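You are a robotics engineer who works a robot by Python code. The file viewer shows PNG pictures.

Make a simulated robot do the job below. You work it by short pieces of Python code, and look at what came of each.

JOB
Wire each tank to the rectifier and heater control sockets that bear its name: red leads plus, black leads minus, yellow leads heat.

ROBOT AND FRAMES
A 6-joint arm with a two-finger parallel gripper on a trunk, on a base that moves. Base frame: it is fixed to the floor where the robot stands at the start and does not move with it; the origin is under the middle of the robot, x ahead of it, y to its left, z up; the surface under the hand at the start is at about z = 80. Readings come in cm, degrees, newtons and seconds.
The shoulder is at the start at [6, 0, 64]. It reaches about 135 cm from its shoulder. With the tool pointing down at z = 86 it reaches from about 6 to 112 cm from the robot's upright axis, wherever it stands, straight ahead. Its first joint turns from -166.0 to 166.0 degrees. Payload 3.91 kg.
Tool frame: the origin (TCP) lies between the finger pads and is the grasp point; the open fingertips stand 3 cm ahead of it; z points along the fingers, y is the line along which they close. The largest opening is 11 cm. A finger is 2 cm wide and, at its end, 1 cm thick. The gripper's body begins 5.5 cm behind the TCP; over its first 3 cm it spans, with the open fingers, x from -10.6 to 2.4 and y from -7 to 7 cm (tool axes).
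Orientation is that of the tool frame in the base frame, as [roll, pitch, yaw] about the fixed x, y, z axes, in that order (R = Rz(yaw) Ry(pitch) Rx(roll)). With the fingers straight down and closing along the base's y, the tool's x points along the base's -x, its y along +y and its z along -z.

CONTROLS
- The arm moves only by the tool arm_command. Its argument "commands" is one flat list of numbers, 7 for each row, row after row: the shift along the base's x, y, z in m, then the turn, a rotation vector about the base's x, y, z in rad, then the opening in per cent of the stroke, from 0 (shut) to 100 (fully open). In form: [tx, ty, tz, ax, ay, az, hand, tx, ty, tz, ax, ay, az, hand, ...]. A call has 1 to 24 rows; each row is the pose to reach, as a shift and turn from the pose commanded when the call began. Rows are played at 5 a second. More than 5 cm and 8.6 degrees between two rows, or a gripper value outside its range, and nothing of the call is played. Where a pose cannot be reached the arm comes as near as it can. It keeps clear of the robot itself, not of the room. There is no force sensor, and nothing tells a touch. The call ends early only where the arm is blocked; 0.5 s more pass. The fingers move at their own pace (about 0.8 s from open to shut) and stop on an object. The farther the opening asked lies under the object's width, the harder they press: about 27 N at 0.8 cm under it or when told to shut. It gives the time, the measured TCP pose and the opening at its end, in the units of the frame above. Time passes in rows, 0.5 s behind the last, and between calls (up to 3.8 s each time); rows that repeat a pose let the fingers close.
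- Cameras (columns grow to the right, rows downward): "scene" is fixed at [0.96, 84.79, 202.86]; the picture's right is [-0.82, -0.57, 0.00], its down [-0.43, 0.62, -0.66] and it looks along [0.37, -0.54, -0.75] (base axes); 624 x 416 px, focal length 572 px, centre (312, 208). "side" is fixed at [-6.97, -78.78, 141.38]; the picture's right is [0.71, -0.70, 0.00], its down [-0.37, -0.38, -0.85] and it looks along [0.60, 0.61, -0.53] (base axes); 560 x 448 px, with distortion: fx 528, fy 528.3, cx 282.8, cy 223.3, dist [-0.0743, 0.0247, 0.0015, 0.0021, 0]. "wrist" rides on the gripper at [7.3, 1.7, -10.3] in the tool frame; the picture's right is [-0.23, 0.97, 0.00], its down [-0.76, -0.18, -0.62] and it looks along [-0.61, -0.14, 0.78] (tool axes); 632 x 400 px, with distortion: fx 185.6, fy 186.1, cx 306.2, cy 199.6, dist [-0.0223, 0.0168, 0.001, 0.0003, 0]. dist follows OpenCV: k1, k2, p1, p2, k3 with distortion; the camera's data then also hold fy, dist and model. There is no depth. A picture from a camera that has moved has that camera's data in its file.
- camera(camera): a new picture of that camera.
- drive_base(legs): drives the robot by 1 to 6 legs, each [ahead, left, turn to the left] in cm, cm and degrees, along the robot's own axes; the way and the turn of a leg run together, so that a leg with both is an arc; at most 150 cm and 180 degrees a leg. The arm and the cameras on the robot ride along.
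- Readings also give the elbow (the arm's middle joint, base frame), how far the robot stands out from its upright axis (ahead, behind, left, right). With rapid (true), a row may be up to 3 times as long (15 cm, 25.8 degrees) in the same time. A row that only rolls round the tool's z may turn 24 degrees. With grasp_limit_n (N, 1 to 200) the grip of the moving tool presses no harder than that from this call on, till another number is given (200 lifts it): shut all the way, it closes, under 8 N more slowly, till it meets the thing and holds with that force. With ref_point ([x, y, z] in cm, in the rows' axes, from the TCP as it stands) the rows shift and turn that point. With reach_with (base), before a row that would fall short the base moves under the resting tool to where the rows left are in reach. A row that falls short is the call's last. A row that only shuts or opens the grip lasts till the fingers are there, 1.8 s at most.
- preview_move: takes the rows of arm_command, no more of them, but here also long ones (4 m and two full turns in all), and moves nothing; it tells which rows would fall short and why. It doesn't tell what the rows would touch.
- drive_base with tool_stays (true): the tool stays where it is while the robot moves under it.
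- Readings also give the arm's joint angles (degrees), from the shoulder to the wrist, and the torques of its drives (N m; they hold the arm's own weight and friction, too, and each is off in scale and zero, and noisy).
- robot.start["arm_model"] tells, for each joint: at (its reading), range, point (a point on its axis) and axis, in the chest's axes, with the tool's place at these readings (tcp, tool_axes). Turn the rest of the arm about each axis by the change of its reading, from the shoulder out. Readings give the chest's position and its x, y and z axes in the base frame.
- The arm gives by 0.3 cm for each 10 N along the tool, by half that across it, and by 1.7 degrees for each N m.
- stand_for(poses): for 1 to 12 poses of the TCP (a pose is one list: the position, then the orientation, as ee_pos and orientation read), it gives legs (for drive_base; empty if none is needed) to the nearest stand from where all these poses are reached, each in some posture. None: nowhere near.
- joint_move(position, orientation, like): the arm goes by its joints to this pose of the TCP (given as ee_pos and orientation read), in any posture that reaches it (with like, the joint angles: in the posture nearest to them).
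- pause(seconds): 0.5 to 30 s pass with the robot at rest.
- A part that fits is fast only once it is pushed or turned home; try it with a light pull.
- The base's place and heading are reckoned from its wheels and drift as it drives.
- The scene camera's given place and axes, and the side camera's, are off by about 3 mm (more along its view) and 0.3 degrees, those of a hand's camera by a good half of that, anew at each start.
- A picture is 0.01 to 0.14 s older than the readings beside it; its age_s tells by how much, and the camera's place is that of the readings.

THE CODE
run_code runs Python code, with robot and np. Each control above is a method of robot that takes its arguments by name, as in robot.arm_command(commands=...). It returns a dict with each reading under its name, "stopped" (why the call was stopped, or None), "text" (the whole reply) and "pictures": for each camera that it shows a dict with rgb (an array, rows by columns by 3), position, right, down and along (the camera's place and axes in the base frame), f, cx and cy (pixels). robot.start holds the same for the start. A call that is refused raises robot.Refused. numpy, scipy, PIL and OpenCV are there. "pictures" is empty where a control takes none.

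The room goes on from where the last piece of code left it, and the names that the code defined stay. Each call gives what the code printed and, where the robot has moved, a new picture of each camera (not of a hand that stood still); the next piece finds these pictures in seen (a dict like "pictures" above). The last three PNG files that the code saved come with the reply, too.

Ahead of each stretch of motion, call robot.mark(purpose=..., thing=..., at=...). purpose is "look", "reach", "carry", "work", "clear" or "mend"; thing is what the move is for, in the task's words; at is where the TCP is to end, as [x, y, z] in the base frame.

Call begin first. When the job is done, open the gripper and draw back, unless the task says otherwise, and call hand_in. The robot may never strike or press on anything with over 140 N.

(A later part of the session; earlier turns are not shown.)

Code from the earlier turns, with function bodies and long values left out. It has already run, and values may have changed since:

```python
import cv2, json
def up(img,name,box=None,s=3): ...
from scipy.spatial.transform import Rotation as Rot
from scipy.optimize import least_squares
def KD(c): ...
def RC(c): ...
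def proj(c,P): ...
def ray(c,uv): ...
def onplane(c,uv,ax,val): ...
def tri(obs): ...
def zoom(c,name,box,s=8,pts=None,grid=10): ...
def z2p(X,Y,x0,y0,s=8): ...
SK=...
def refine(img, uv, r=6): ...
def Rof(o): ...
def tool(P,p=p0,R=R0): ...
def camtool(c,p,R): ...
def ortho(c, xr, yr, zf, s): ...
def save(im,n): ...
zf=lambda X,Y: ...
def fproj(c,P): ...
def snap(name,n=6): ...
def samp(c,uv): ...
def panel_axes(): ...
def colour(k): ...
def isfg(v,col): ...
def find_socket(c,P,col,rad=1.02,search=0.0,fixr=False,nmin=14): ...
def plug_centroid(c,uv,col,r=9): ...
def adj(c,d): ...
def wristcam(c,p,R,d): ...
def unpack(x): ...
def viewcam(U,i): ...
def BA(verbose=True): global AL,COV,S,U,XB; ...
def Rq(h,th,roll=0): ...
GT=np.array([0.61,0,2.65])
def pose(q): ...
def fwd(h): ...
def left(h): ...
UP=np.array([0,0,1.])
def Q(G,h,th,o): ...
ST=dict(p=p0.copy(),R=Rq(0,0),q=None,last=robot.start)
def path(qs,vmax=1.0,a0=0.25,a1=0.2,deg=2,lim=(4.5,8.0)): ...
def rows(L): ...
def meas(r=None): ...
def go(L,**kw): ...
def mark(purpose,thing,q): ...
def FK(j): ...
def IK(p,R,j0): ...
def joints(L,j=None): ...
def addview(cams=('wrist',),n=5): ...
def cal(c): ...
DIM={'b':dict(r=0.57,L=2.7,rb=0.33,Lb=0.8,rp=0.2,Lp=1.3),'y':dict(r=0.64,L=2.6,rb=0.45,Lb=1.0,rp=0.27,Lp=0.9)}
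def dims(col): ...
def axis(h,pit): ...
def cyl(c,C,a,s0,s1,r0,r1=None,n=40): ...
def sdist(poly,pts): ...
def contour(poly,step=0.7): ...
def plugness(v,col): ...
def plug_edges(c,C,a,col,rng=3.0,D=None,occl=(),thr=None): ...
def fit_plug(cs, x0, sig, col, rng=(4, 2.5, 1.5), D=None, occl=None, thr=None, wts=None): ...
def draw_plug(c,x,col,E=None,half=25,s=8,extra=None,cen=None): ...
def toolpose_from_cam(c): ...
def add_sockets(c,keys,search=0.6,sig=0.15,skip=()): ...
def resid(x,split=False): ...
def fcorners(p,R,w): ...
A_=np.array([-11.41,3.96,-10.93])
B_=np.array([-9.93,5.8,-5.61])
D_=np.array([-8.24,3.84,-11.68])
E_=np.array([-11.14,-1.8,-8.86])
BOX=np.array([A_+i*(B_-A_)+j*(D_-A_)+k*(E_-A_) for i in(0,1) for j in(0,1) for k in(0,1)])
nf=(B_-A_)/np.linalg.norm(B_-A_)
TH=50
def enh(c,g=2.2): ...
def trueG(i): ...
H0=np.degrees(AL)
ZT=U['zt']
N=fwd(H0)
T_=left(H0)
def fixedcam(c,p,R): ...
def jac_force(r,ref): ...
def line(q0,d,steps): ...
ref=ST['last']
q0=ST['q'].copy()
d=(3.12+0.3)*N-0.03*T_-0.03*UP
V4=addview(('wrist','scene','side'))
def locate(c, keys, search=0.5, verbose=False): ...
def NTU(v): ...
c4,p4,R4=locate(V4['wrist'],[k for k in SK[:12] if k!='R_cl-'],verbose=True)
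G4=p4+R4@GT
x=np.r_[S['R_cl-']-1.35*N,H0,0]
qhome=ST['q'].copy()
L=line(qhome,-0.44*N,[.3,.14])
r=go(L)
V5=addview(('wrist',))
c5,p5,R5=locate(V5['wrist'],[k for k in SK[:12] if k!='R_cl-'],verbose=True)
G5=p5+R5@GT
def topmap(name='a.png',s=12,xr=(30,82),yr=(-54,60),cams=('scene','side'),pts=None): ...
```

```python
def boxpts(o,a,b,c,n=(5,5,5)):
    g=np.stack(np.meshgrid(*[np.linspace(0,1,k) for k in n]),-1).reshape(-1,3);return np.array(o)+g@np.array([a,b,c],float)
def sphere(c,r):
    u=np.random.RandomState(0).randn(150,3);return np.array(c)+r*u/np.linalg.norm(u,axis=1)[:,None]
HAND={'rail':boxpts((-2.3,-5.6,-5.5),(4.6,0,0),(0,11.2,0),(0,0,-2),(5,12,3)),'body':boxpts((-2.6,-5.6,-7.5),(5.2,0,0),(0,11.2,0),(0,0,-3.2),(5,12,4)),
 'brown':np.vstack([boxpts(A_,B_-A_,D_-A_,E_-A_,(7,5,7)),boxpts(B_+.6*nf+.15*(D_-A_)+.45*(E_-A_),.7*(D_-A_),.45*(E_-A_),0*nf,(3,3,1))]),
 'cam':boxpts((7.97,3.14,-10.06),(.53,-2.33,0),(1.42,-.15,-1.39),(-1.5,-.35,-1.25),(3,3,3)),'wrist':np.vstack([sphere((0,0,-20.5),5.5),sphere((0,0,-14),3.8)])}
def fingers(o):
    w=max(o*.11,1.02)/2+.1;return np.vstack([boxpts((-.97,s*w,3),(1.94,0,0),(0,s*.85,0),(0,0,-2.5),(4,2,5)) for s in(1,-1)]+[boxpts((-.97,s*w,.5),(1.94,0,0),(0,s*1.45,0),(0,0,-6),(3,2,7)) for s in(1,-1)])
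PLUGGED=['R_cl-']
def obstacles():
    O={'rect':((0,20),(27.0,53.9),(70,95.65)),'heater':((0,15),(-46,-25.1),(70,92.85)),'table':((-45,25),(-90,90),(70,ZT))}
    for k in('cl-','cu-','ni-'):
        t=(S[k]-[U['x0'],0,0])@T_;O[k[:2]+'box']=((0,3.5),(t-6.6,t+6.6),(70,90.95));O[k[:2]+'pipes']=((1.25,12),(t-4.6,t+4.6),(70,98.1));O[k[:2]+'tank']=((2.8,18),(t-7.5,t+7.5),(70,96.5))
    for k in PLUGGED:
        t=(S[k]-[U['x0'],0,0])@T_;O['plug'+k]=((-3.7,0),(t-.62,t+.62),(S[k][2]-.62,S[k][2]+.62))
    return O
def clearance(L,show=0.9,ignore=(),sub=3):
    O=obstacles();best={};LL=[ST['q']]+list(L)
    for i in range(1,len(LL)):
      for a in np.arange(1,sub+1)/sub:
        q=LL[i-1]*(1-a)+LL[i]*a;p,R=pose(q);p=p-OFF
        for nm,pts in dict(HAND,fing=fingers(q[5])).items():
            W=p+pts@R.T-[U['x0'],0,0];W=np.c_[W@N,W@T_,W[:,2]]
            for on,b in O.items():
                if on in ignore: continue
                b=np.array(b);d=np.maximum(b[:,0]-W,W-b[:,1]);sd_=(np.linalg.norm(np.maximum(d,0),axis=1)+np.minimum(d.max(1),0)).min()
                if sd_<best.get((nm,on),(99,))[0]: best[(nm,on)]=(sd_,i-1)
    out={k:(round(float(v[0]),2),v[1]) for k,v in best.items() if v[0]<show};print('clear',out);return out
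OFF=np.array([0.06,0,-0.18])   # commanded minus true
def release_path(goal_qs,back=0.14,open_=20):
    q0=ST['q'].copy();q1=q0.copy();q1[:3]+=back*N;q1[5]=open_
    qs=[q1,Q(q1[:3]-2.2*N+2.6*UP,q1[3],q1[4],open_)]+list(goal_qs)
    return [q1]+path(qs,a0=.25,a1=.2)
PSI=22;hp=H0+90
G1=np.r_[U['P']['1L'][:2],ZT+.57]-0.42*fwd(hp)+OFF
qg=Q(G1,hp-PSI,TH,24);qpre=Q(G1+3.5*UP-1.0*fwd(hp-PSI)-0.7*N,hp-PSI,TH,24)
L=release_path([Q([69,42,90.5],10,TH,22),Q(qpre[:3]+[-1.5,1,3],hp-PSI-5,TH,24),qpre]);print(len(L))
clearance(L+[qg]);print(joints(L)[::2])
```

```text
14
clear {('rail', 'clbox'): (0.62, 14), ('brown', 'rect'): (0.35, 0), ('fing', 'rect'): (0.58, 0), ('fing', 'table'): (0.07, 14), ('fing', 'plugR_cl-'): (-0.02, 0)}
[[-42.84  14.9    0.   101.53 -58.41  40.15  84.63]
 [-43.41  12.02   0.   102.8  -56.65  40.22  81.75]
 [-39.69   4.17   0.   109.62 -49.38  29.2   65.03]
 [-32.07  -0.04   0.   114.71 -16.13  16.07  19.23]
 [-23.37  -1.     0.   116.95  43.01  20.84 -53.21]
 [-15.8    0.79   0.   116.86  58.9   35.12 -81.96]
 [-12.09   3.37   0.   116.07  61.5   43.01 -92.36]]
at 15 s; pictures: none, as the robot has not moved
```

```python
def leave_and_reach(L,thing_old,thing_new):
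    mark('clear',thing_old,L[3]) if False else None
    mark('reach',thing_new,L[-1]);return go(L)
mark('clear','black plug in rectifier CLEAN minus',L[0]);go(L[:1])
mark('reach','red lead (left plug)',qpre);r=go(L[1:])
V6=addview(('wrist','scene','side'))
c6,p6,R6=locate(V6['wrist'],SK[:9],verbose=True);G6=p6+R6@GT;print('cmd-true',ST['q'][:3]-G6)
x,E,rms=fit_plug([c6],np.r_[U['P']['1L'][:2],ZT+.56,hp,0],[.5,.5,.01,4,.1,.02,.05],'r');print(x,rms,U['P']['1L'])
xs=np.r_[S['R_cl-']-1.35*N,H0,0]
save(np.hstack([draw_plug(c6,x,'r',E[0],half=25,s=9),draw_plug(cal(V6['scene']),xs,'k',half=25,s=9),draw_plug(c6,xs,'k',half=25,s=9)]),'a.png')
```

```text
t 15.3 n 1 stop None G [75.07 47.18 84.73] err(f,l,u) [-0.08 -0.11  0.21] rot [-0.07 -0.2   0.19] w 2.25 tq [0.06, -33.42, 0.96, -20.61, -0.77, -0.08, -0.11]
t 18.7 n 13 stop None G [70.66 27.4  84.17] err(f,l,u) [-0.05  0.06  0.2 ] rot [ 0.01 -0.22 -0.08] w 2.55 tq [0.75, -23.14, 0.43, -18.73, 0.46, 0.12, -0.06]
used ['R_ni+', 'R_ni-', 'R_cu+', 'cl+', 'cl-'] shift [ 0.01 -0.    0.02] res 0.27184800022056943
cmd-true [ 0.07  0.02 -0.22]
[71.84 28.73 80.65 87.63 -0.01  0.56  2.64] 0.24024821964763393 [71.82 28.71 80.66]
at 19 s; pictures: scene, wrist, side, a.png
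```

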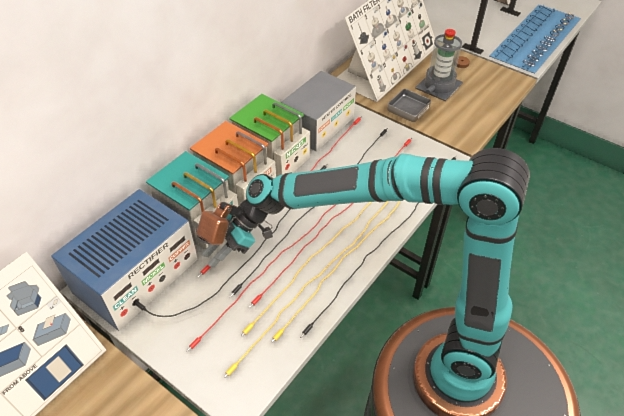

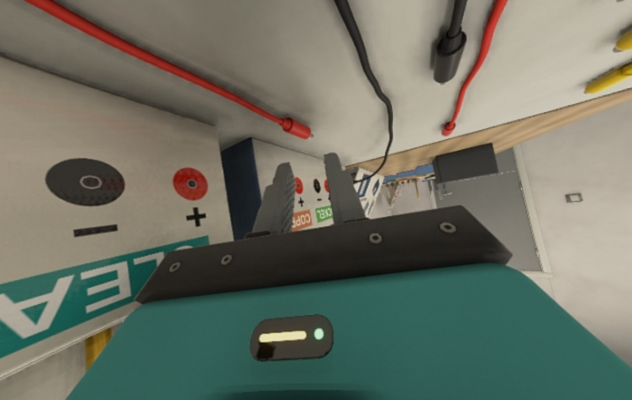

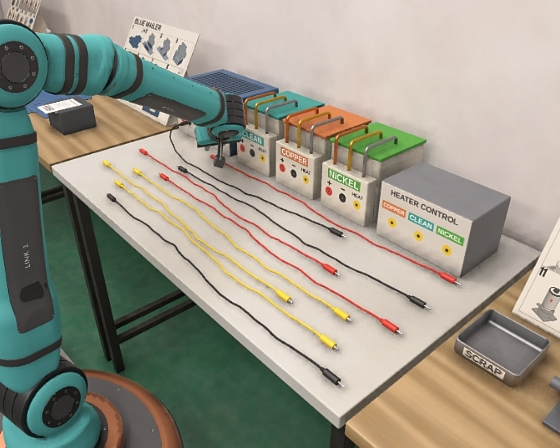

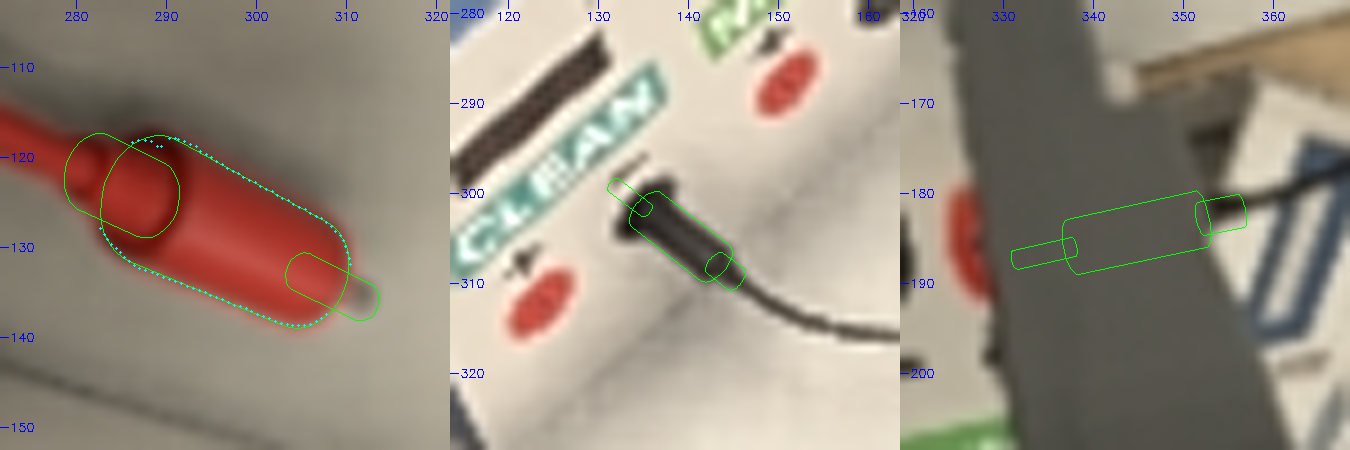

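```python
OFF=ST['q'][:3]-G6
Gt=np.r_[x[:2],ZT+0.57]-0.38*fwd(x[3])+OFF
qg=Q(Gt,hp-PSI,TH,24)
def descend(qg):
    L=path([ST['q'],Q(qg[:3]+2.4*UP,*qg[3:]),qg],a0=.15,a1=.08,vmax=.4)
    qc=qg.copy();qc[5]=0;return L+[qg,qc]
L=descend(qg);clearance(L)
mark('reach','red lead (left plug)',qg)
r=go(L)
V7=addview(('wrist','scene'))
c7,p7,R7=locate(V7['wrist'],SK[:9],verbose=True);G7=p7+R7@GT;h=ST['q'][3]
x7,E,rms=fit_plug([c7],np.r_[G7+.45*fwd(h),h,0],[.15,.15,.15,6,4,.01,.02],'r',rng=(3,2,1.5));print(x7,(x7[:3]-G7)@np.array([fwd(h),left(h),UP]).T,rms)
save(np.hstack([draw_plug(enh(c7,1.5),x7,'r',E[0],half=22,s=12),draw_plug(cal(V7['scene']),x7,'r',half=22,s=12)]),'a.png')
```

```text
clear {('rail', 'clbox'): (0.6, 5), ('fing', 'table'): (0.07, 4)}
t 20.5 n 7 stop None G [71.75 28.28 80.67] err(f,l,u) [-0.14  0.09  0.24] rot [ 0.06 -0.1   0.07] w 1.09 tq [0.83, -24.49, 0.08, -18.17, 0.18, 0.24, 0.01]
used ['R_cu+', 'cl+', 'cl-'] shift [0.06 0.03 0.05] res 0.38429457658283295
[72.01 28.62 80.62 63.3   0.7   0.57  2.7 ] [ 0.37 -0.05 -0.1 ] 0.4485679411691061
at 21 s; pictures: scene, wrist, side, a.png
```

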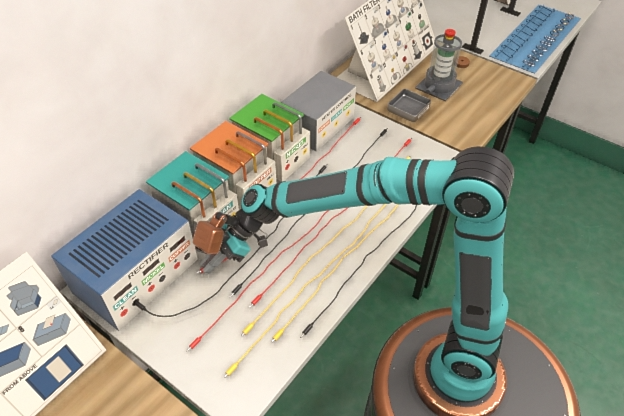

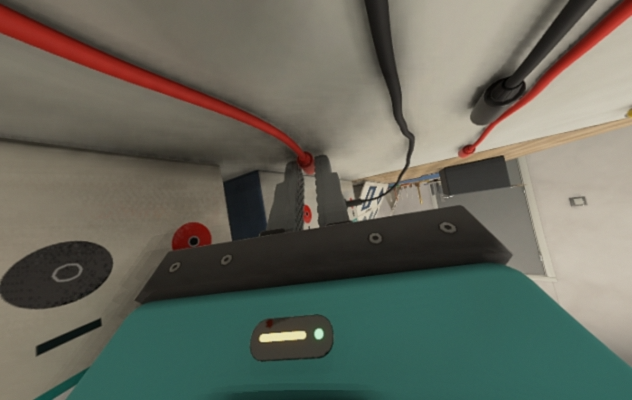

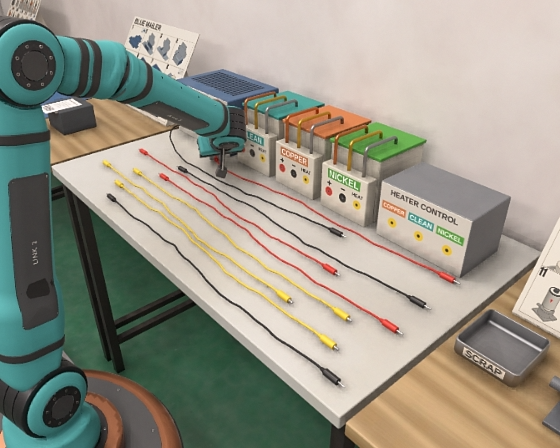

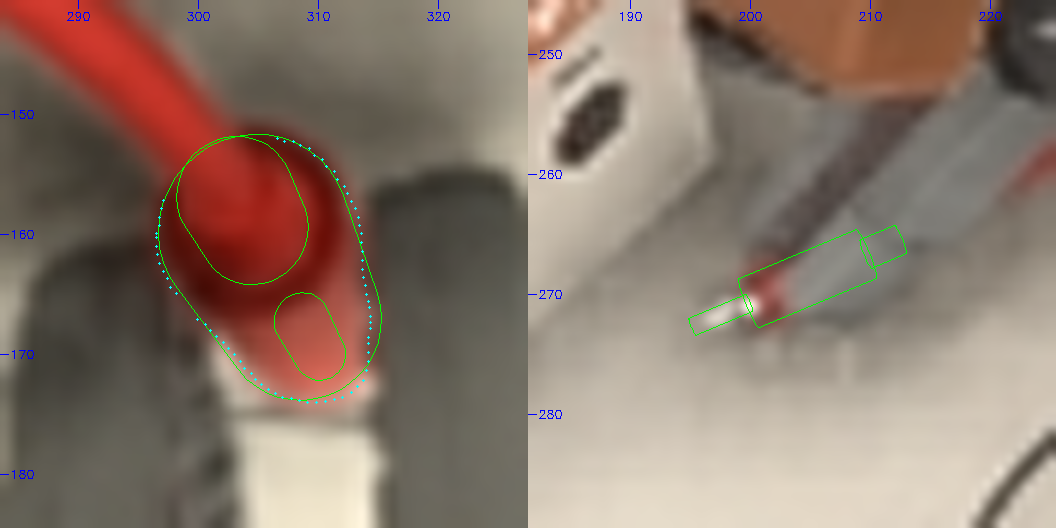

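```python
def preins(k,dist=5.0,dz=0): return Q(S[k]-dist*N+OFF+dz*UP,H0,TH,0)
OFF=np.array([0.06,0,-0.2])
q0=ST['q'].copy();qi=preins('R_cl+')
L=path([q0,Q(q0[:3]+[-.8,0.3,3.5],q0[3],TH,0),Q([61,40,91],55,TH,0),Q([62,54,90],20,TH,0),Q(qi[:3]-3.5*N+0.3*UP,H0,TH,0),qi],a0=.25,a1=.2,vmax=.8)
print(len(L));clearance(L);print(joints(L)[::3])
mark('carry','red lead to rectifier CLEAN plus',qi)
r=go(L)
def inhand(k,col,f0=0.42,n=6,show=True,keys=None):
    V=addview(('wrist','side','scene'),n)
    keys=keys or sorted([j for j in SK if j!=k],key=lambda j:abs(S[j][1]-S[k][1]))[:10]
    c,p,R=locate(V['wrist'],keys,verbose=True);G=p+R@GT;h=ST['q'][3]
    x,E,rms=fit_plug([c],np.r_[G+f0*fwd(h)-.05*UP,h,1],[.1,.08,.15,1.5,4,.01,.01],col,rng=(3,2,1.5),thr=5 if col=='k' else 9)
    D=dims(col);tip=x[:3]+axis(*x[3:5])*(D['L']/2+D['Lp'])
    print('S-G',NTU(S[k]-G),'plug-G',NTU(x[:3]-G),'yaw %.1f pitch %.1f'%(x[3]-H0,x[4]),'S-tip',NTU(S[k]-tip),'rms %.2f'%rms,'cmd-true',ST['q'][:3]-G)
    if show: save(np.hstack([draw_plug(enh(c,1.6),x,col,E[0],half=18,s=12,extra=fproj(c,S[k][None])),draw_plug(cal(V['side']),x,col,half=18,s=12),draw_plug(cal(V['scene']),x,col,half=18,s=12)]),'a.png')
    return dict(V=V,c=c,G=G,x=x,tip=tip,k=k,col=col,ref=ST['last'])
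IH=inhand('R_cl+','r',0.37)
```

```text
18
clear {('rail', 'clbox'): (0.7, 0), ('fing', 'table'): (0.38, 0)}
[[-12.38   6.3    0.   116.34  64.49  42.37 -97.18]
 [-18.92   0.32   0.   117.13  58.99  36.77 -83.24]
 [-31.43  -3.46   0.   117.35  40.42  22.77 -50.72]
 [-43.81   0.35   0.   113.14 -27.34  19.05  33.34]
 [-49.62   6.96   0.   107.41 -53.45  33.29  72.76]
 [-48.06  13.59   0.   102.77 -58.65  43.05  87.19]]
t 24.7 n 18 stop None G [72.08 50.92 84.73] err(f,l,u) [-0.12 -0.11  0.23] rot [ 0.04 -0.4   0.13] w 1.09 tq [0.81, -34.01, 0.0, -19.66, -0.86, -0.24, -0.13]
used ['R_ni+', 'R_ni-', 'R_cu+', 'R_cu-', 'cl+', 'cl-', 'clH'] shift [-0.05  0.03 -0.  ] res 0.10606782331510892
S-G [ 5.1   0.08 -0.03] plug-G [ 0.34 -0.06 -0.24] yaw -2.0 pitch -3.6 S-tip [2.12 0.23 0.38] rms 0.53 cmd-true [ 0.17  0.07 -0.23]
at 25 s; pictures: scene, wrist, side, a.png
```

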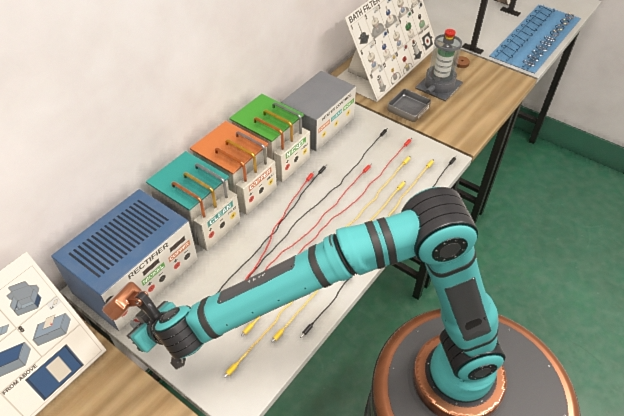

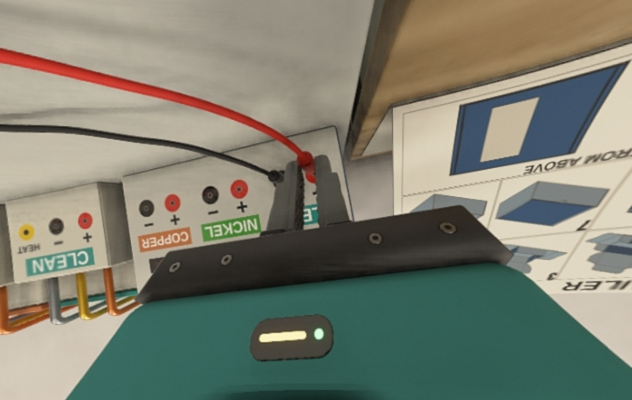

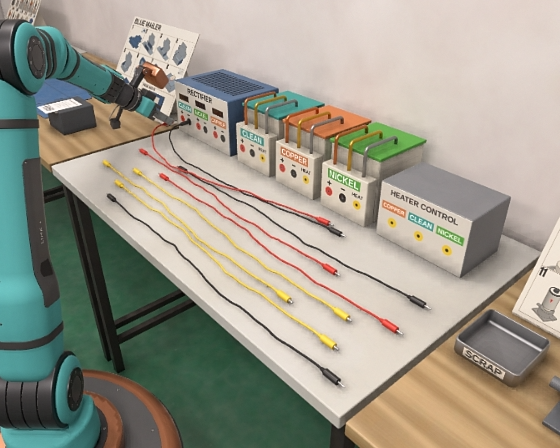

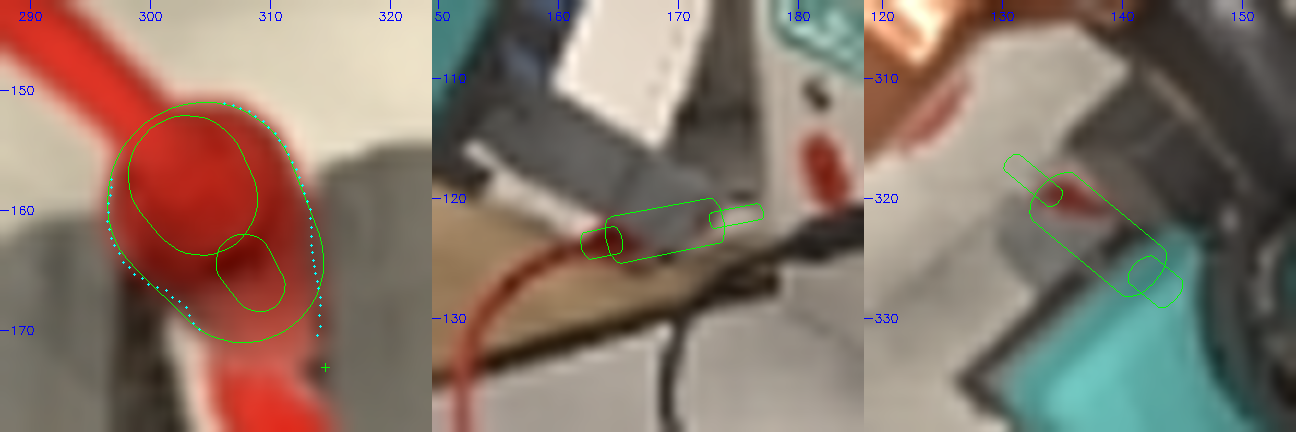

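```python
def gray(c,g=2.0):
    y=c['f32']@np.array([.3,.59,.11]);return np.repeat(np.clip(y*g,0,255).astype('u1')[...,None],3,2)
def outline(im,c,x,col,x0,y0,s,colr=(0,255,0)):
    D=dims(col);a=axis(*x[3:5]);T=lambda P:np.round((P-[x0,y0]+.5)*s).astype(np.int32)
    cv2.polylines(im,[T(cyl(c,x[:3],a,-D['L']/2,-D['L']/2+.001,D['r'])),T(cyl(c,x[:3],a,D['L']/2,D['L']/2+.001,D['r']))],True,colr,1);return im
DIM['b']['r']=0.555
c8=IH['c'];G8=IH['G'];bx=(290,146,322,182);s=14
xa=np.r_[G7+.37*fwd(hp-PSI)-.07*UP,hp-PSI,0];xb=np.r_[G8+.37*N-.09*UP,H0,1.5]
r1=[outline(zoom(gray(c),None,bx,s),c,xx,'r',bx[0],bx[1],s) for c,xx in((c7,xa),(c8,xb))]
r2=[zoom(enh(c,1.5),None,bx,s) for c in(c7,c8)]
sd=cal(addview(('side',),16)['side'])
save(np.vstack([np.hstack(r1+[np.pad(draw_plug(sd,xb,'r',half=16,s=14),((0,56),(0,0),(0,0)))]),np.hstack(r2+[zoom(sd,None,(153,105,185,141),14)])]),'a.png')
```

```text
at 25 s; pictures: a.png
```

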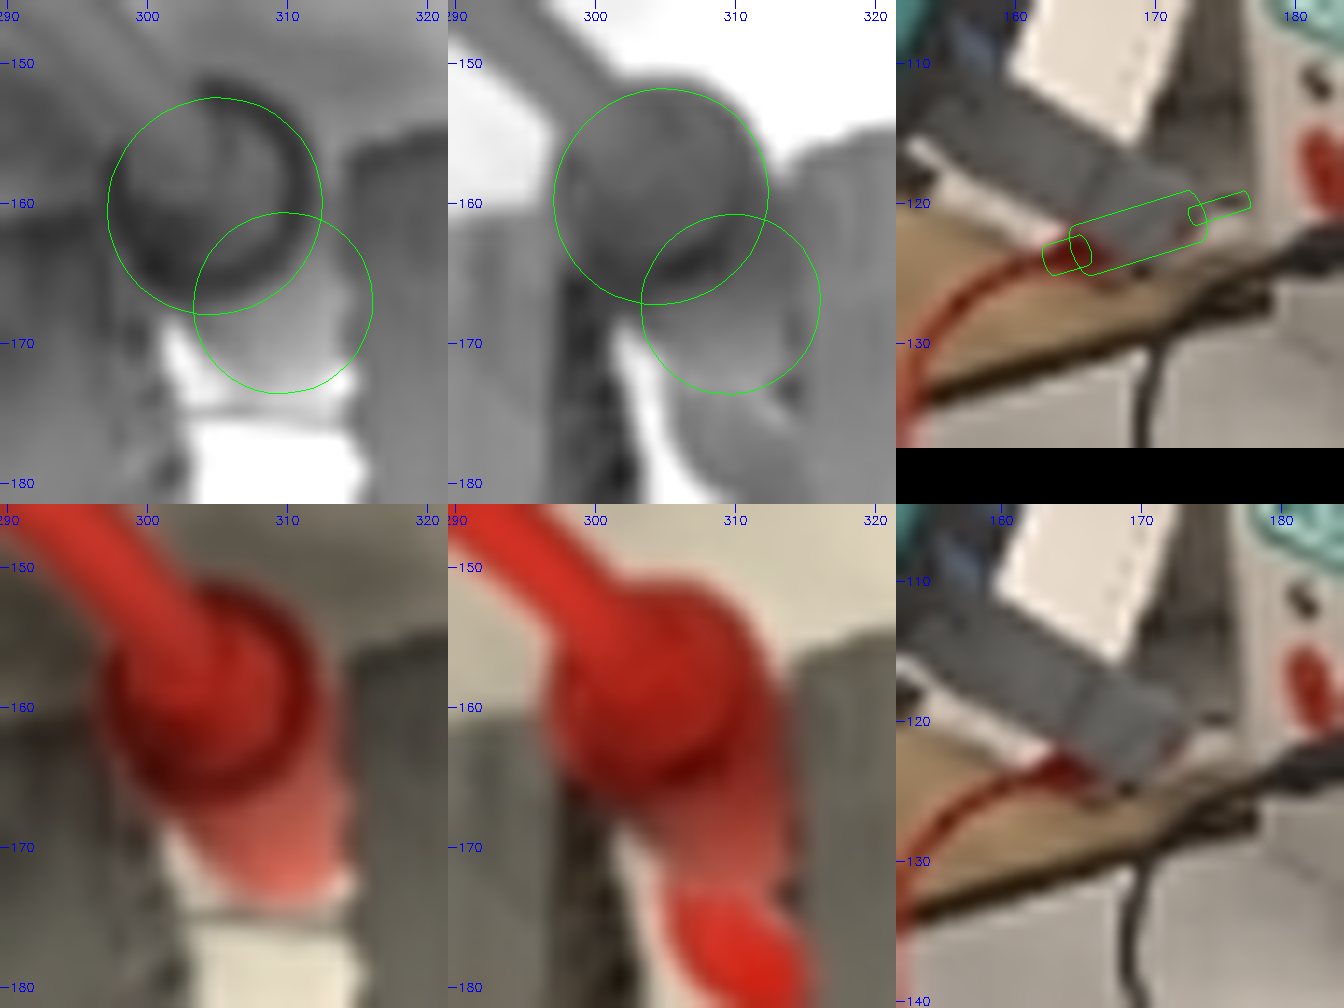

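```python
_,p8,R8=locate(IH['V']['wrist'],SK[2:9])
W=p8+HAND['brown']@R8.T
a=zoom(sd,None,(130,50,190,110),11);b=zoom(sd,None,(130,50,190,110),11,fproj(sd,np.vstack([p8+BOX@R8.T,W[-9:]])))
save(np.hstack([a,b]),'a.png')
rel=(W-G8);rel=np.c_[rel@N,rel@T_,rel[:,2]];print(rel[-9:]);print((p8+BOX@R8.T-G8)@np.array([N,T_,UP]).T)
```

```text
[[ 0.93  3.35 11.95]
 [ 0.02  3.31 11.26]
 [-0.89  3.27 10.57]
 [ 1.25  2.06 11.6 ]
 [ 0.34  2.01 10.91]
 [-0.57  1.97 10.22]
 [ 1.57  0.76 11.25]
 [ 0.66  0.72 10.56]
 [-0.25  0.68  9.88]]
[[-2.81  3.91 17.93]
 [-1.38 -1.84 16.39]
 [-5.4   3.79 15.96]
 [-3.97 -1.96 14.42]
 [ 0.35  5.77 13.4 ]
 [ 1.78  0.01 11.86]
 [-2.25  5.65 11.44]
 [-0.82 -0.11  9.89]]
at 25 s; pictures: a.png
```

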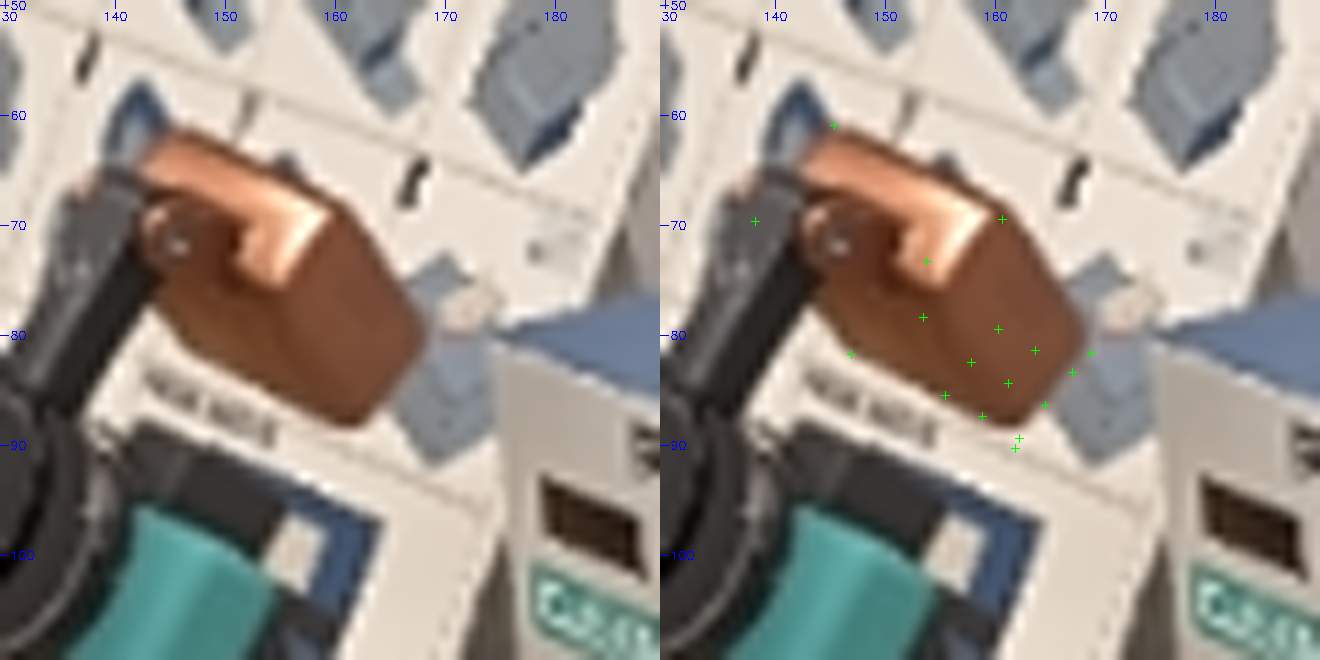

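```python
HAND['brown']=np.vstack([boxpts(A_,B_-A_,D_-A_,E_-A_,(7,7,7)),boxpts(B_+.5*nf+.15*(D_-A_)+.3*(E_-A_),.7*(D_-A_),.4*(E_-A_),0*nf,(3,3,1))])
def insert(IH,face,dl,du,over=0.33,pull=0.13,name=''):
    # face: distance from G to the plug's front face; dl,du: the tip's offset from G (left, up)
    k=IH['k'];col=IH['col'];q0=ST['q'].copy();v=NTU(S[k]-IH['G']);Lp=dims(col)['Lp']
    lat=(v[1]-dl)*T_+(v[2]-du)*UP;mouth=v[0]-face-Lp;trav=v[0]-face
    s_=[0.25*mouth,0.58*mouth,0.84*mouth,mouth]+list(np.linspace(mouth,trav+over,6 if col!='y' else 5)[1:])
    w_=[.45,.85,1,1]+[1]*(len(s_)-4)
    L=[np.r_[q0[:3]+a*N+b*lat,q0[3:]] for a,b in zip(s_,w_)]
    mark('work','press '+name+' home',L[-1]);r=go(L);print('force',jac_force(r,IH['ref']))
    keys=sorted([j for j in SK if j!=k],key=lambda j:abs(S[j][1]-S[k][1]))[:10]
    V=addview(('wrist',),4);c,p,R=locate(V['wrist'],keys);Ga=p+R@GT;e1=meas()[0]+meas()[1]@GT
    da=NTU(S[k]-Ga);lag=NTU(ST['q'][:3]-q0[:3]-(Ga-IH['G']));print('pressed: S-G',da,'expected',face,'lag',lag)
    ok=abs(da[0]-face)<0.3 and lag[0]>0.1 and r['stopped'] is None
    if ok:
        L=line(ST['q'],-(lag[0]+pull)*N,[.3,.14]);mark('work','light pull on '+name,L[-1]);r=go(L);print('force',jac_force(r,IH['ref']))
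        V=addview(('wrist',),4);c,p,R=locate(V['wrist'],keys);Gb=p+R@GT
        print('pulled: S-G',NTU(S[k]-Gb),'moved',NTU(Gb-Ga),'by reading',NTU(meas()[0]+meas()[1]@GT-e1))
        if k not in PLUGGED: PLUGGED.append(k)
    V=addview(('side','scene'),4);x=np.r_[S[k]-dims(col)['L']/2*N,H0,0]
    save(np.hstack([draw_plug(enh(c,1.6),x,col,half=18,s=9),draw_plug(cal(V['side']),x,col,half=18,s=9),draw_plug(cal(V['scene']),x,col,half=18,s=9)]),'a.png')
    return ok
print(insert(IH,1.55,-0.02,-0.04,name='red plug in rectifier CLEAN plus'))
V=topmap('b.png',s=10)
```

```text
t 26.9 n 9 stop None G [75.64 50.94 84.77] err(f,l,u) [-0.45 -0.01  0.25] rot [-0.1   0.51 -0.  ] w 1.09 tq [7.43, -34.07, 0.66, -22.75, -1.96, -1.4, -0.1]
force [11.13 -0.58  1.55]
pressed: S-G [ 1.62 -0.02 -0.06] expected 1.55 lag [ 0.4  -0.   -0.02]
t 27.5 n 2 stop None G [75.64 50.93 84.75] err(f,l,u) [ 0.08 -0.02  0.23] rot [ 0.   -0.   -0.05] w 1.09 tq [1.84, -34.47, -0.05, -18.64, -0.96, 0.13, -0.08]
force [-1.05 -2.38 -0.13]
pulled: S-G [ 1.53  0.   -0.04] moved [ 0.09 -0.02 -0.02] by reading [-0.   -0.01 -0.02]
True
at 28 s; pictures: scene, wrist, side, a.png, b.png
```

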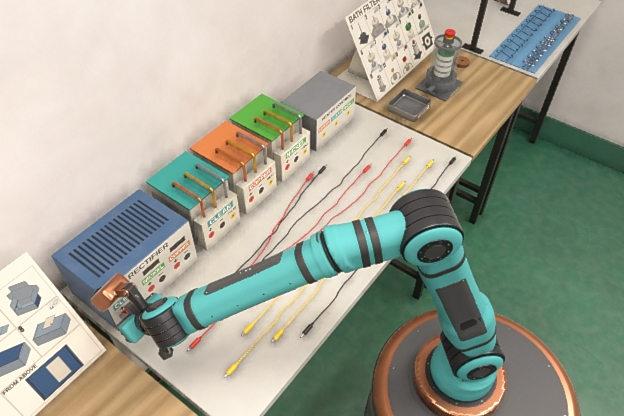

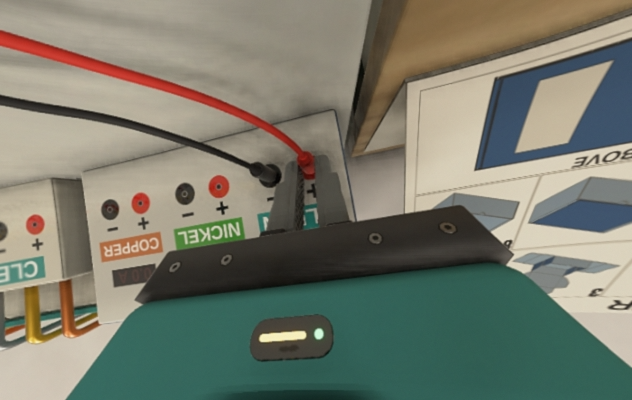

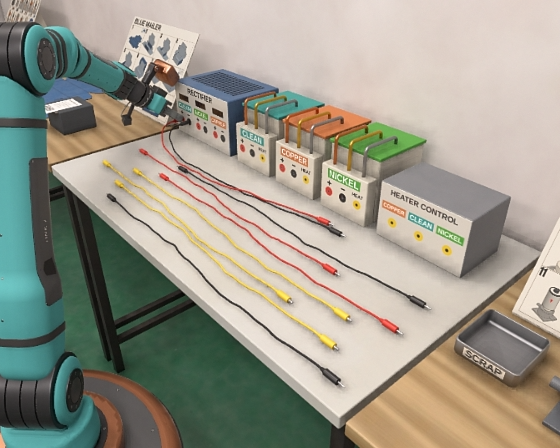

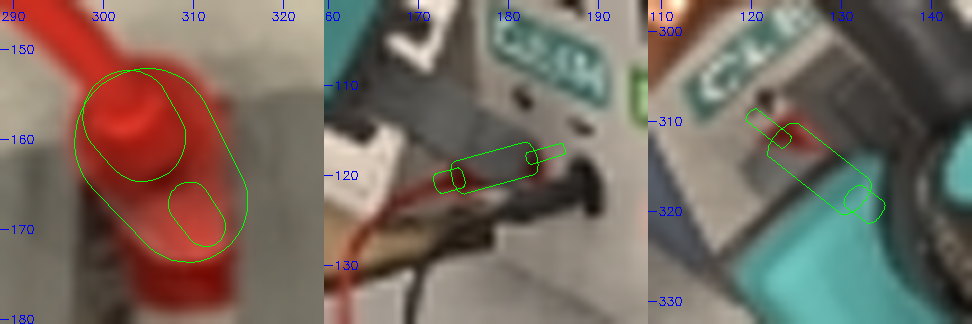

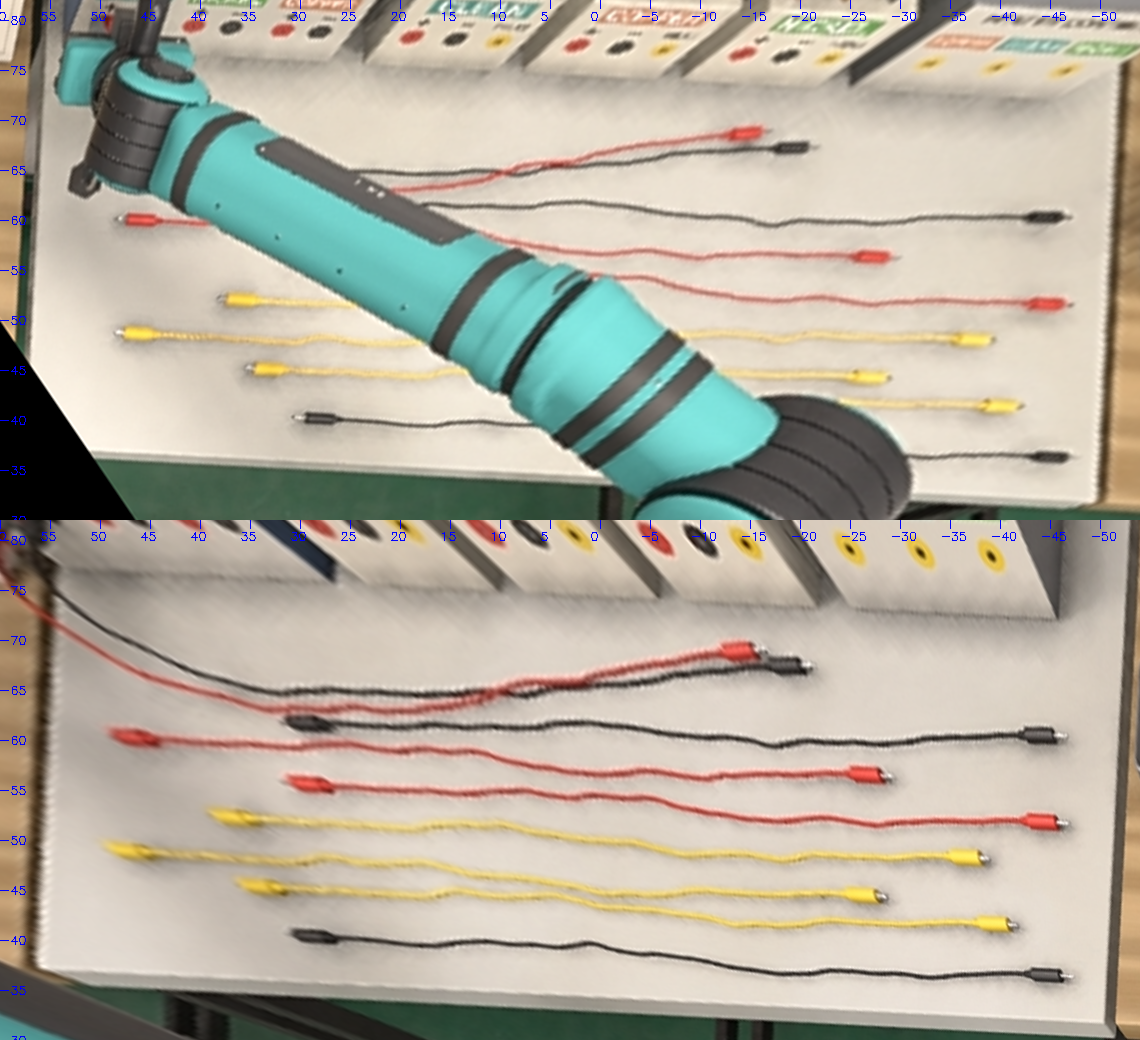

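```python
def to_pregrasp(P,h,old,new,o=20,via=(),back=1.5,up=3.5,extra=(0,0,0),th=None):
    th=th or TH
    G=np.r_[P[:2],ZT+.57]-0.45*fwd(h)+OFF
    qpre=Q(G+up*UP-back*fwd(h)+extra,h,th,o)
    L=release_path(list(via)+[Q(qpre[:3]+3.0*UP-1.0*fwd(h),h,th,o),qpre])
    cl=clearance(L,ignore=());print('rows',len(L),'J',joints(L)[[0,len(L)//2,-1]])
    return L,old,new
def run_pre(plan):
    L,old,new=plan
    mark('clear',old,L[0]);go(L[:1]);mark('reach',new,L[-1]);return go(L[1:])
def look_plug(P,h,col,z=None,rng=(6,4,2,1.5),sig=(.6,.6,.01,6,.1,.01,.03),ortho_half=7,name='a.png'):
    V=addview(('wrist','side','scene'),5)
    c,p,R=locate(V['wrist'],SK,verbose=True);G=p+R@GT
    x,E,rms=fit_plug([c],np.r_[P[:2],z or ZT+dims(col)['r'],h,0],sig,col,rng=rng,thr=6 if col=='k' else 9)
    print('plug',x,'vs guess',x[:2]-P[:2],'rms %.2f'%rms,'n',len(E[0]),'cmd-true',ST['q'][:3]-G)
    o=ortho(c,(x[0]-ortho_half,x[0]+ortho_half),(x[1]-ortho_half,x[1]+ortho_half),ZT+0.19,30)[:420,:420]
    save(np.hstack([draw_plug(enh(c,1.3),x,col,E[0],half=35,s=6),o,np.vstack([draw_plug(cal(V['side']),x,col,half=15,s=7),draw_plug(cal(V['scene']),x,col,half=15,s=7)])]),name)
    return dict(V=V,c=c,G=G,x=x,col=col,off=ST['q'][:3]-G)
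hp=H0+90
plan=to_pregrasp(U['P']['3L'],hp,'red plug in rectifier CLEAN plus','second black lead (left plug)',o=12,via=[Q([67,46,91],15,TH,16)],back=2.5)
run_pre(plan)
LP=look_plug(U['P']['3L'],hp,'k')
```

```text
clear {('brown', 'rect'): (0.58, 0), ('fing', 'rect'): (0.22, 0), ('fing', 'plugR_cl-'): (0.64, 0), ('fing', 'plugR_cl+'): (-0.11, 0)}
rows 17 J [[ -44.63   17.53    0.     97.82  -57.55   42.08   84.53]
 [ -29.97   -3.05    0.    117.71   30.27   18.32  -36.74]
 [  -9.07    0.97    0.    119.62   57.77   62.32 -108.07]]
t 28.2 n 1 stop None G [75.58 50.98 84.68] err(f,l,u) [-0.12  0.02  0.16] rot [-0.06  0.1   0.07] w 2.19 tq [-0.59, -36.26, 0.45, -19.62, -0.84, -0.22, 0.06]
t 32.7 n 16 stop None G [61.2  25.99 84.17] err(f,l,u) [-0.08  0.03  0.21] rot [ 0.29 -0.14  0.1 ] w 1.38 tq [0.33, -20.14, 0.51, -18.59, 0.61, 0.39, 0.01]
used ['R_cl-', 'R_ni+', 'R_ni-', 'R_cu+', 'R_cu-', 'cl+'] shift [-0.07  0.08  0.06] res 0.12060989886935433
plug [61.38 28.83 80.64 89.19  0.    0.56  2.7 ] vs guess [ 0.06 -0.17] rms 0.13 n 71 cmd-true [ 0.11 -0.01 -0.27]
at 33 s; pictures: scene, wrist, side, a.png
```

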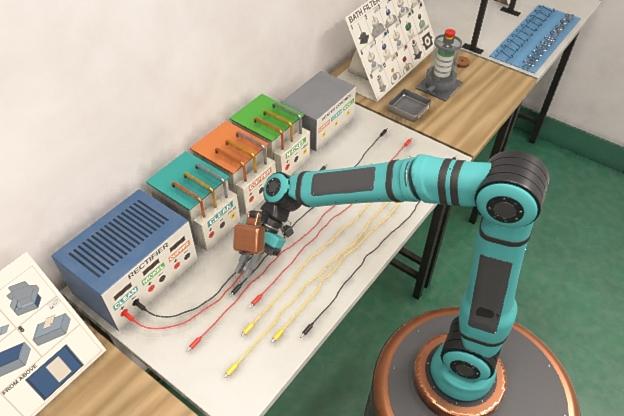

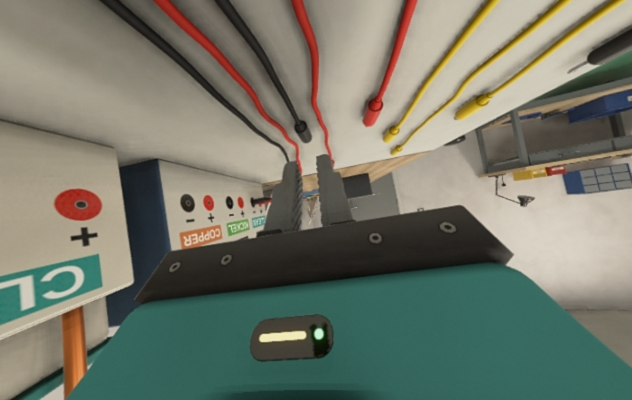

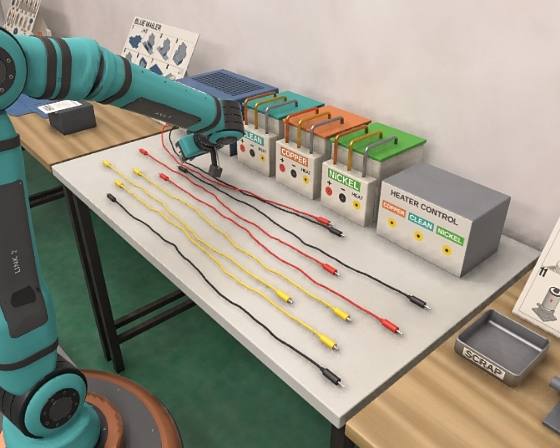

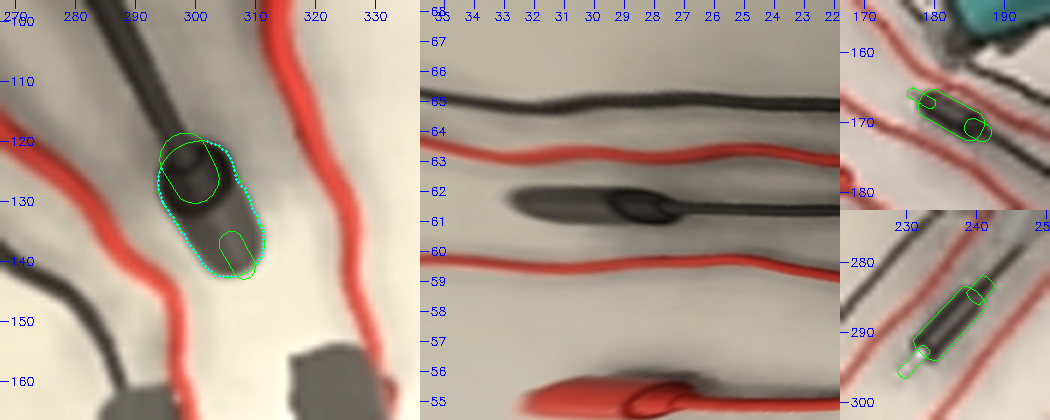

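```python
def grasp(LP,name,h=None,dy=0.0,o=None,f0=0.45,dz=0.0,lat=0.0,th=None):
    x=LP['x'];h=x[3] if h is None else h;col=LP['col']
    Gt=np.r_[x[:2],ZT+0.57+dz]+(dy-f0)*fwd(x[3])+lat*left(x[3])+LP['off']
    qg=Q(Gt,h,th or ST['q'][4],ST['q'][5] if o is None else o)
    L=descend(qg);clearance(L,show=0.6)
    mark('reach',name,qg);r=go(L)
    V=addview(('wrist','scene','side'),5)
    c,p,R=locate(V['wrist'],SK);G=p+R@GT
    xg,E,rms=fit_plug([c],np.r_[G+f0*fwd(h)-.03*UP,h,0],[.1,.08,.15,1.5,3,.01,.01],col,rng=(3,2,1.5),thr=5 if col=='k' else 9)
    rel=(xg[:3]-G)@np.array([fwd(h),left(h),UP]).T
    print('in hand',rel,'yaw %.1f pitch %.1f rms %.2f'%(xg[3]-h,xg[4],rms),'G above table %.2f'%(G[2]-ZT),'from table fit',(x[:3]-G)@np.array([fwd(h),left(h),UP]).T)
    save(np.hstack([draw_plug(enh(c,1.7),xg,col,E[0],half=18,s=10),draw_plug(cal(V['scene']),xg,col,half=18,s=10),draw_plug(cal(V['side']),xg,col,half=18,s=10)]),'b.png')
    return dict(c=c,G=G,x=xg,rel=rel,h=h,w=r['gripper_width'],V=V)
GR=grasp(LP,'second black lead (left plug)',h=88.5,dy=0.06,o=11.8,f0=0.47)
```

```text
clear {('fing', 'table'): (0.0, 5)}
t 34.8 n 8 stop None G [61.34 28.34 80.77] err(f,l,u) [-0.08  0.14  0.38] rot [ 0.61  0.36 -0.14] w 1.05 tq [1.97, -18.63, 0.25, -15.3, -0.08, -0.98, -0.16]
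in hand [ 0.46  0.   -0.14] yaw -0.1 pitch 1.1 rms 0.26 G above table 0.69 from table fit [ 0.37 -0.14 -0.13]
at 35 s; pictures: scene, wrist, side, b.png
```

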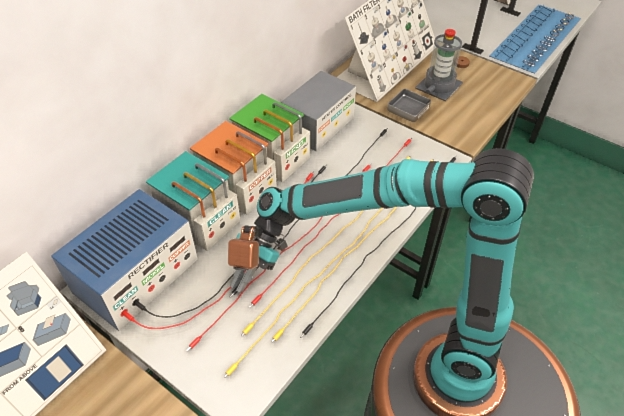

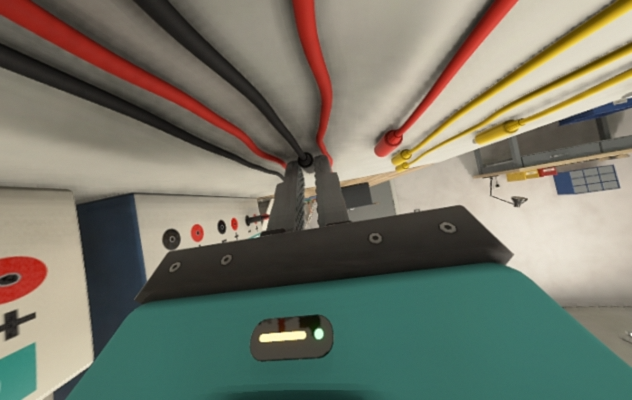

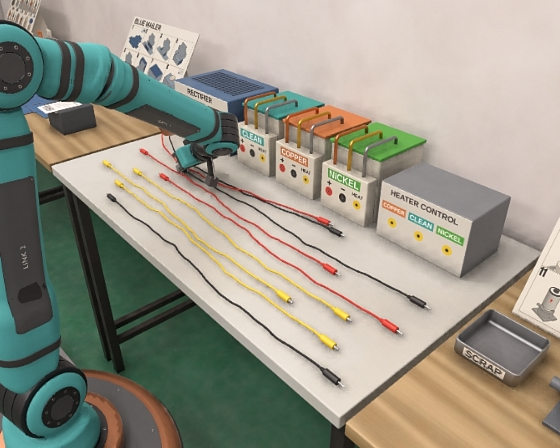

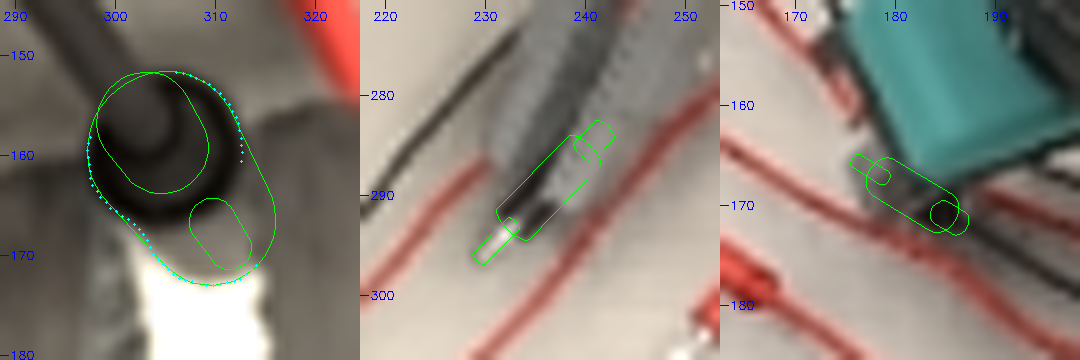

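```python
def carry(k,name,via,lift=3.5,vmax=.85,dist=5.0,th=None):
    q0=ST['q'].copy();qi=preins(k,dist);qi[4]=th or q0[4]
    L=path([q0,Q(q0[:3]+lift*UP,q0[3],q0[4],0)]+list(via)+[Q(qi[:3]-2.5*N+0.8*UP,H0,qi[4],0),qi],a0=.25,a1=.2,vmax=vmax)
    cl=clearance(L);print('rows',len(L));return L,k,name
def run_carry(plan):
    L,k,name=plan;mark('carry',name,L[-1])
    if len(L)>24: raise Exception('too long')
    return go(L)
def circ(c,C,a,r,n=48):
    e1=np.cross(a,UP);e1/=np.linalg.norm(e1);e2=np.cross(a,e1);th=np.linspace(0,2*np.pi,n,endpoint=False)
    return fproj(c,C+r*(np.cos(th)[:,None]*e1+np.sin(th)[:,None]*e2))
def inhand(k,col,GR,n=8,keys=None):
    V=addview(('wrist','side','scene'),n);D=dims(col)
    keys=keys or sorted([j for j in SK if j!=k],key=lambda j:abs(S[j][1]-S[k][1]))[:10]
    c,p,R=locate(V['wrist'],keys,verbose=True);G=p+R@GT;h=ST['q'][3]
    print('S-G',NTU(S[k]-G),'cmd-true',ST['q'][:3]-G)
    IH=dict(V=V,c=c,G=G,k=k,col=col,ref=ST['last'],GR=GR)
    show_inhand(IH,GR['rel']+[0,0,-.02],1.5+GR['x'][4]*0+(GR['th']-ST['q'][4])*-1 if 'th' in GR else 1.5);return IH
def show_inhand(IH,rel,pit,yaw=0):
    col=IH['col'];D=dims(col);GR=IH['GR'];c=IH['c'];G=IH['G'];k=IH['k'];V=IH['V']
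    x=np.r_[G+rel[0]*N+rel[1]*T_+rel[2]*UP,H0+yaw,pit];tip=x[:3]+axis(*x[3:5])*(D['L']/2+D['Lp'])
    print('model rel',np.array(rel),'pitch',pit,'tip-G',NTU(tip-G),'face',round(rel[0]+D['L']/2,2))
    bx=(290,146,322,182);s=12
    a=outline(zoom(enh(GR['c'],1.7),None,bx,s),GR['c'],GR['x'],col,bx[0],bx[1],s)
    b=outline(zoom(enh(c,1.7),None,bx,s,fproj(c,S[k][None])),c,x,col,bx[0],bx[1],s)
    sd=cal(V['side']);sc=cal(V['scene']);m=x[:3]+0.6*N
    d=draw_plug(sd,x,col,half=12,s=9,cen=fproj(sd,m));e=draw_plug(sc,x,col,half=12,s=9,cen=fproj(sc,m))
    def raw(cc):
        u,v=fproj(cc,m);x0,y0=int(u-12),int(v-12);return zoom(cc,None,(x0,y0,x0+24,y0+24),9,grid=0)
    save(np.hstack([a,b,np.vstack([d,raw(sd)]),np.vstack([e,raw(sc)])]),'a.png')
plan=carry('R_ni-','second black lead to rectifier NICKEL minus',[Q([64,35,88],45,TH,0)])
run_carry(plan)
IH=inhand('R_ni-','k',GR)
```

```text
clear {('fing', 'table'): (0.37, 0)}
rows 17
t 39.0 n 17 stop None G [71.54 38.87 84.79] err(f,l,u) [-0.04 -0.03  0.29] rot [-0.06  0.    0.07] w 1.05 tq [-0.27, -27.33, 0.8, -19.61, -0.7, -0.43, -0.09]
used ['R_ni+', 'R_cu+', 'R_cl-', 'R_cu-', 'R_cl+', 'cl+', 'cl-', 'clH', 'cu+', 'cu-'] shift [-0.04  0.11 -0.07] res 0.3452005522192407
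S-G [ 5.03 -0.07 -0.02] cmd-true [ 0.09 -0.07 -0.22]
model rel [ 0.46  0.   -0.16] pitch 1.5 tip-G [ 3.11  0.   -0.09] face 1.81
at 39 s; pictures: scene, wrist, side, a.png
```

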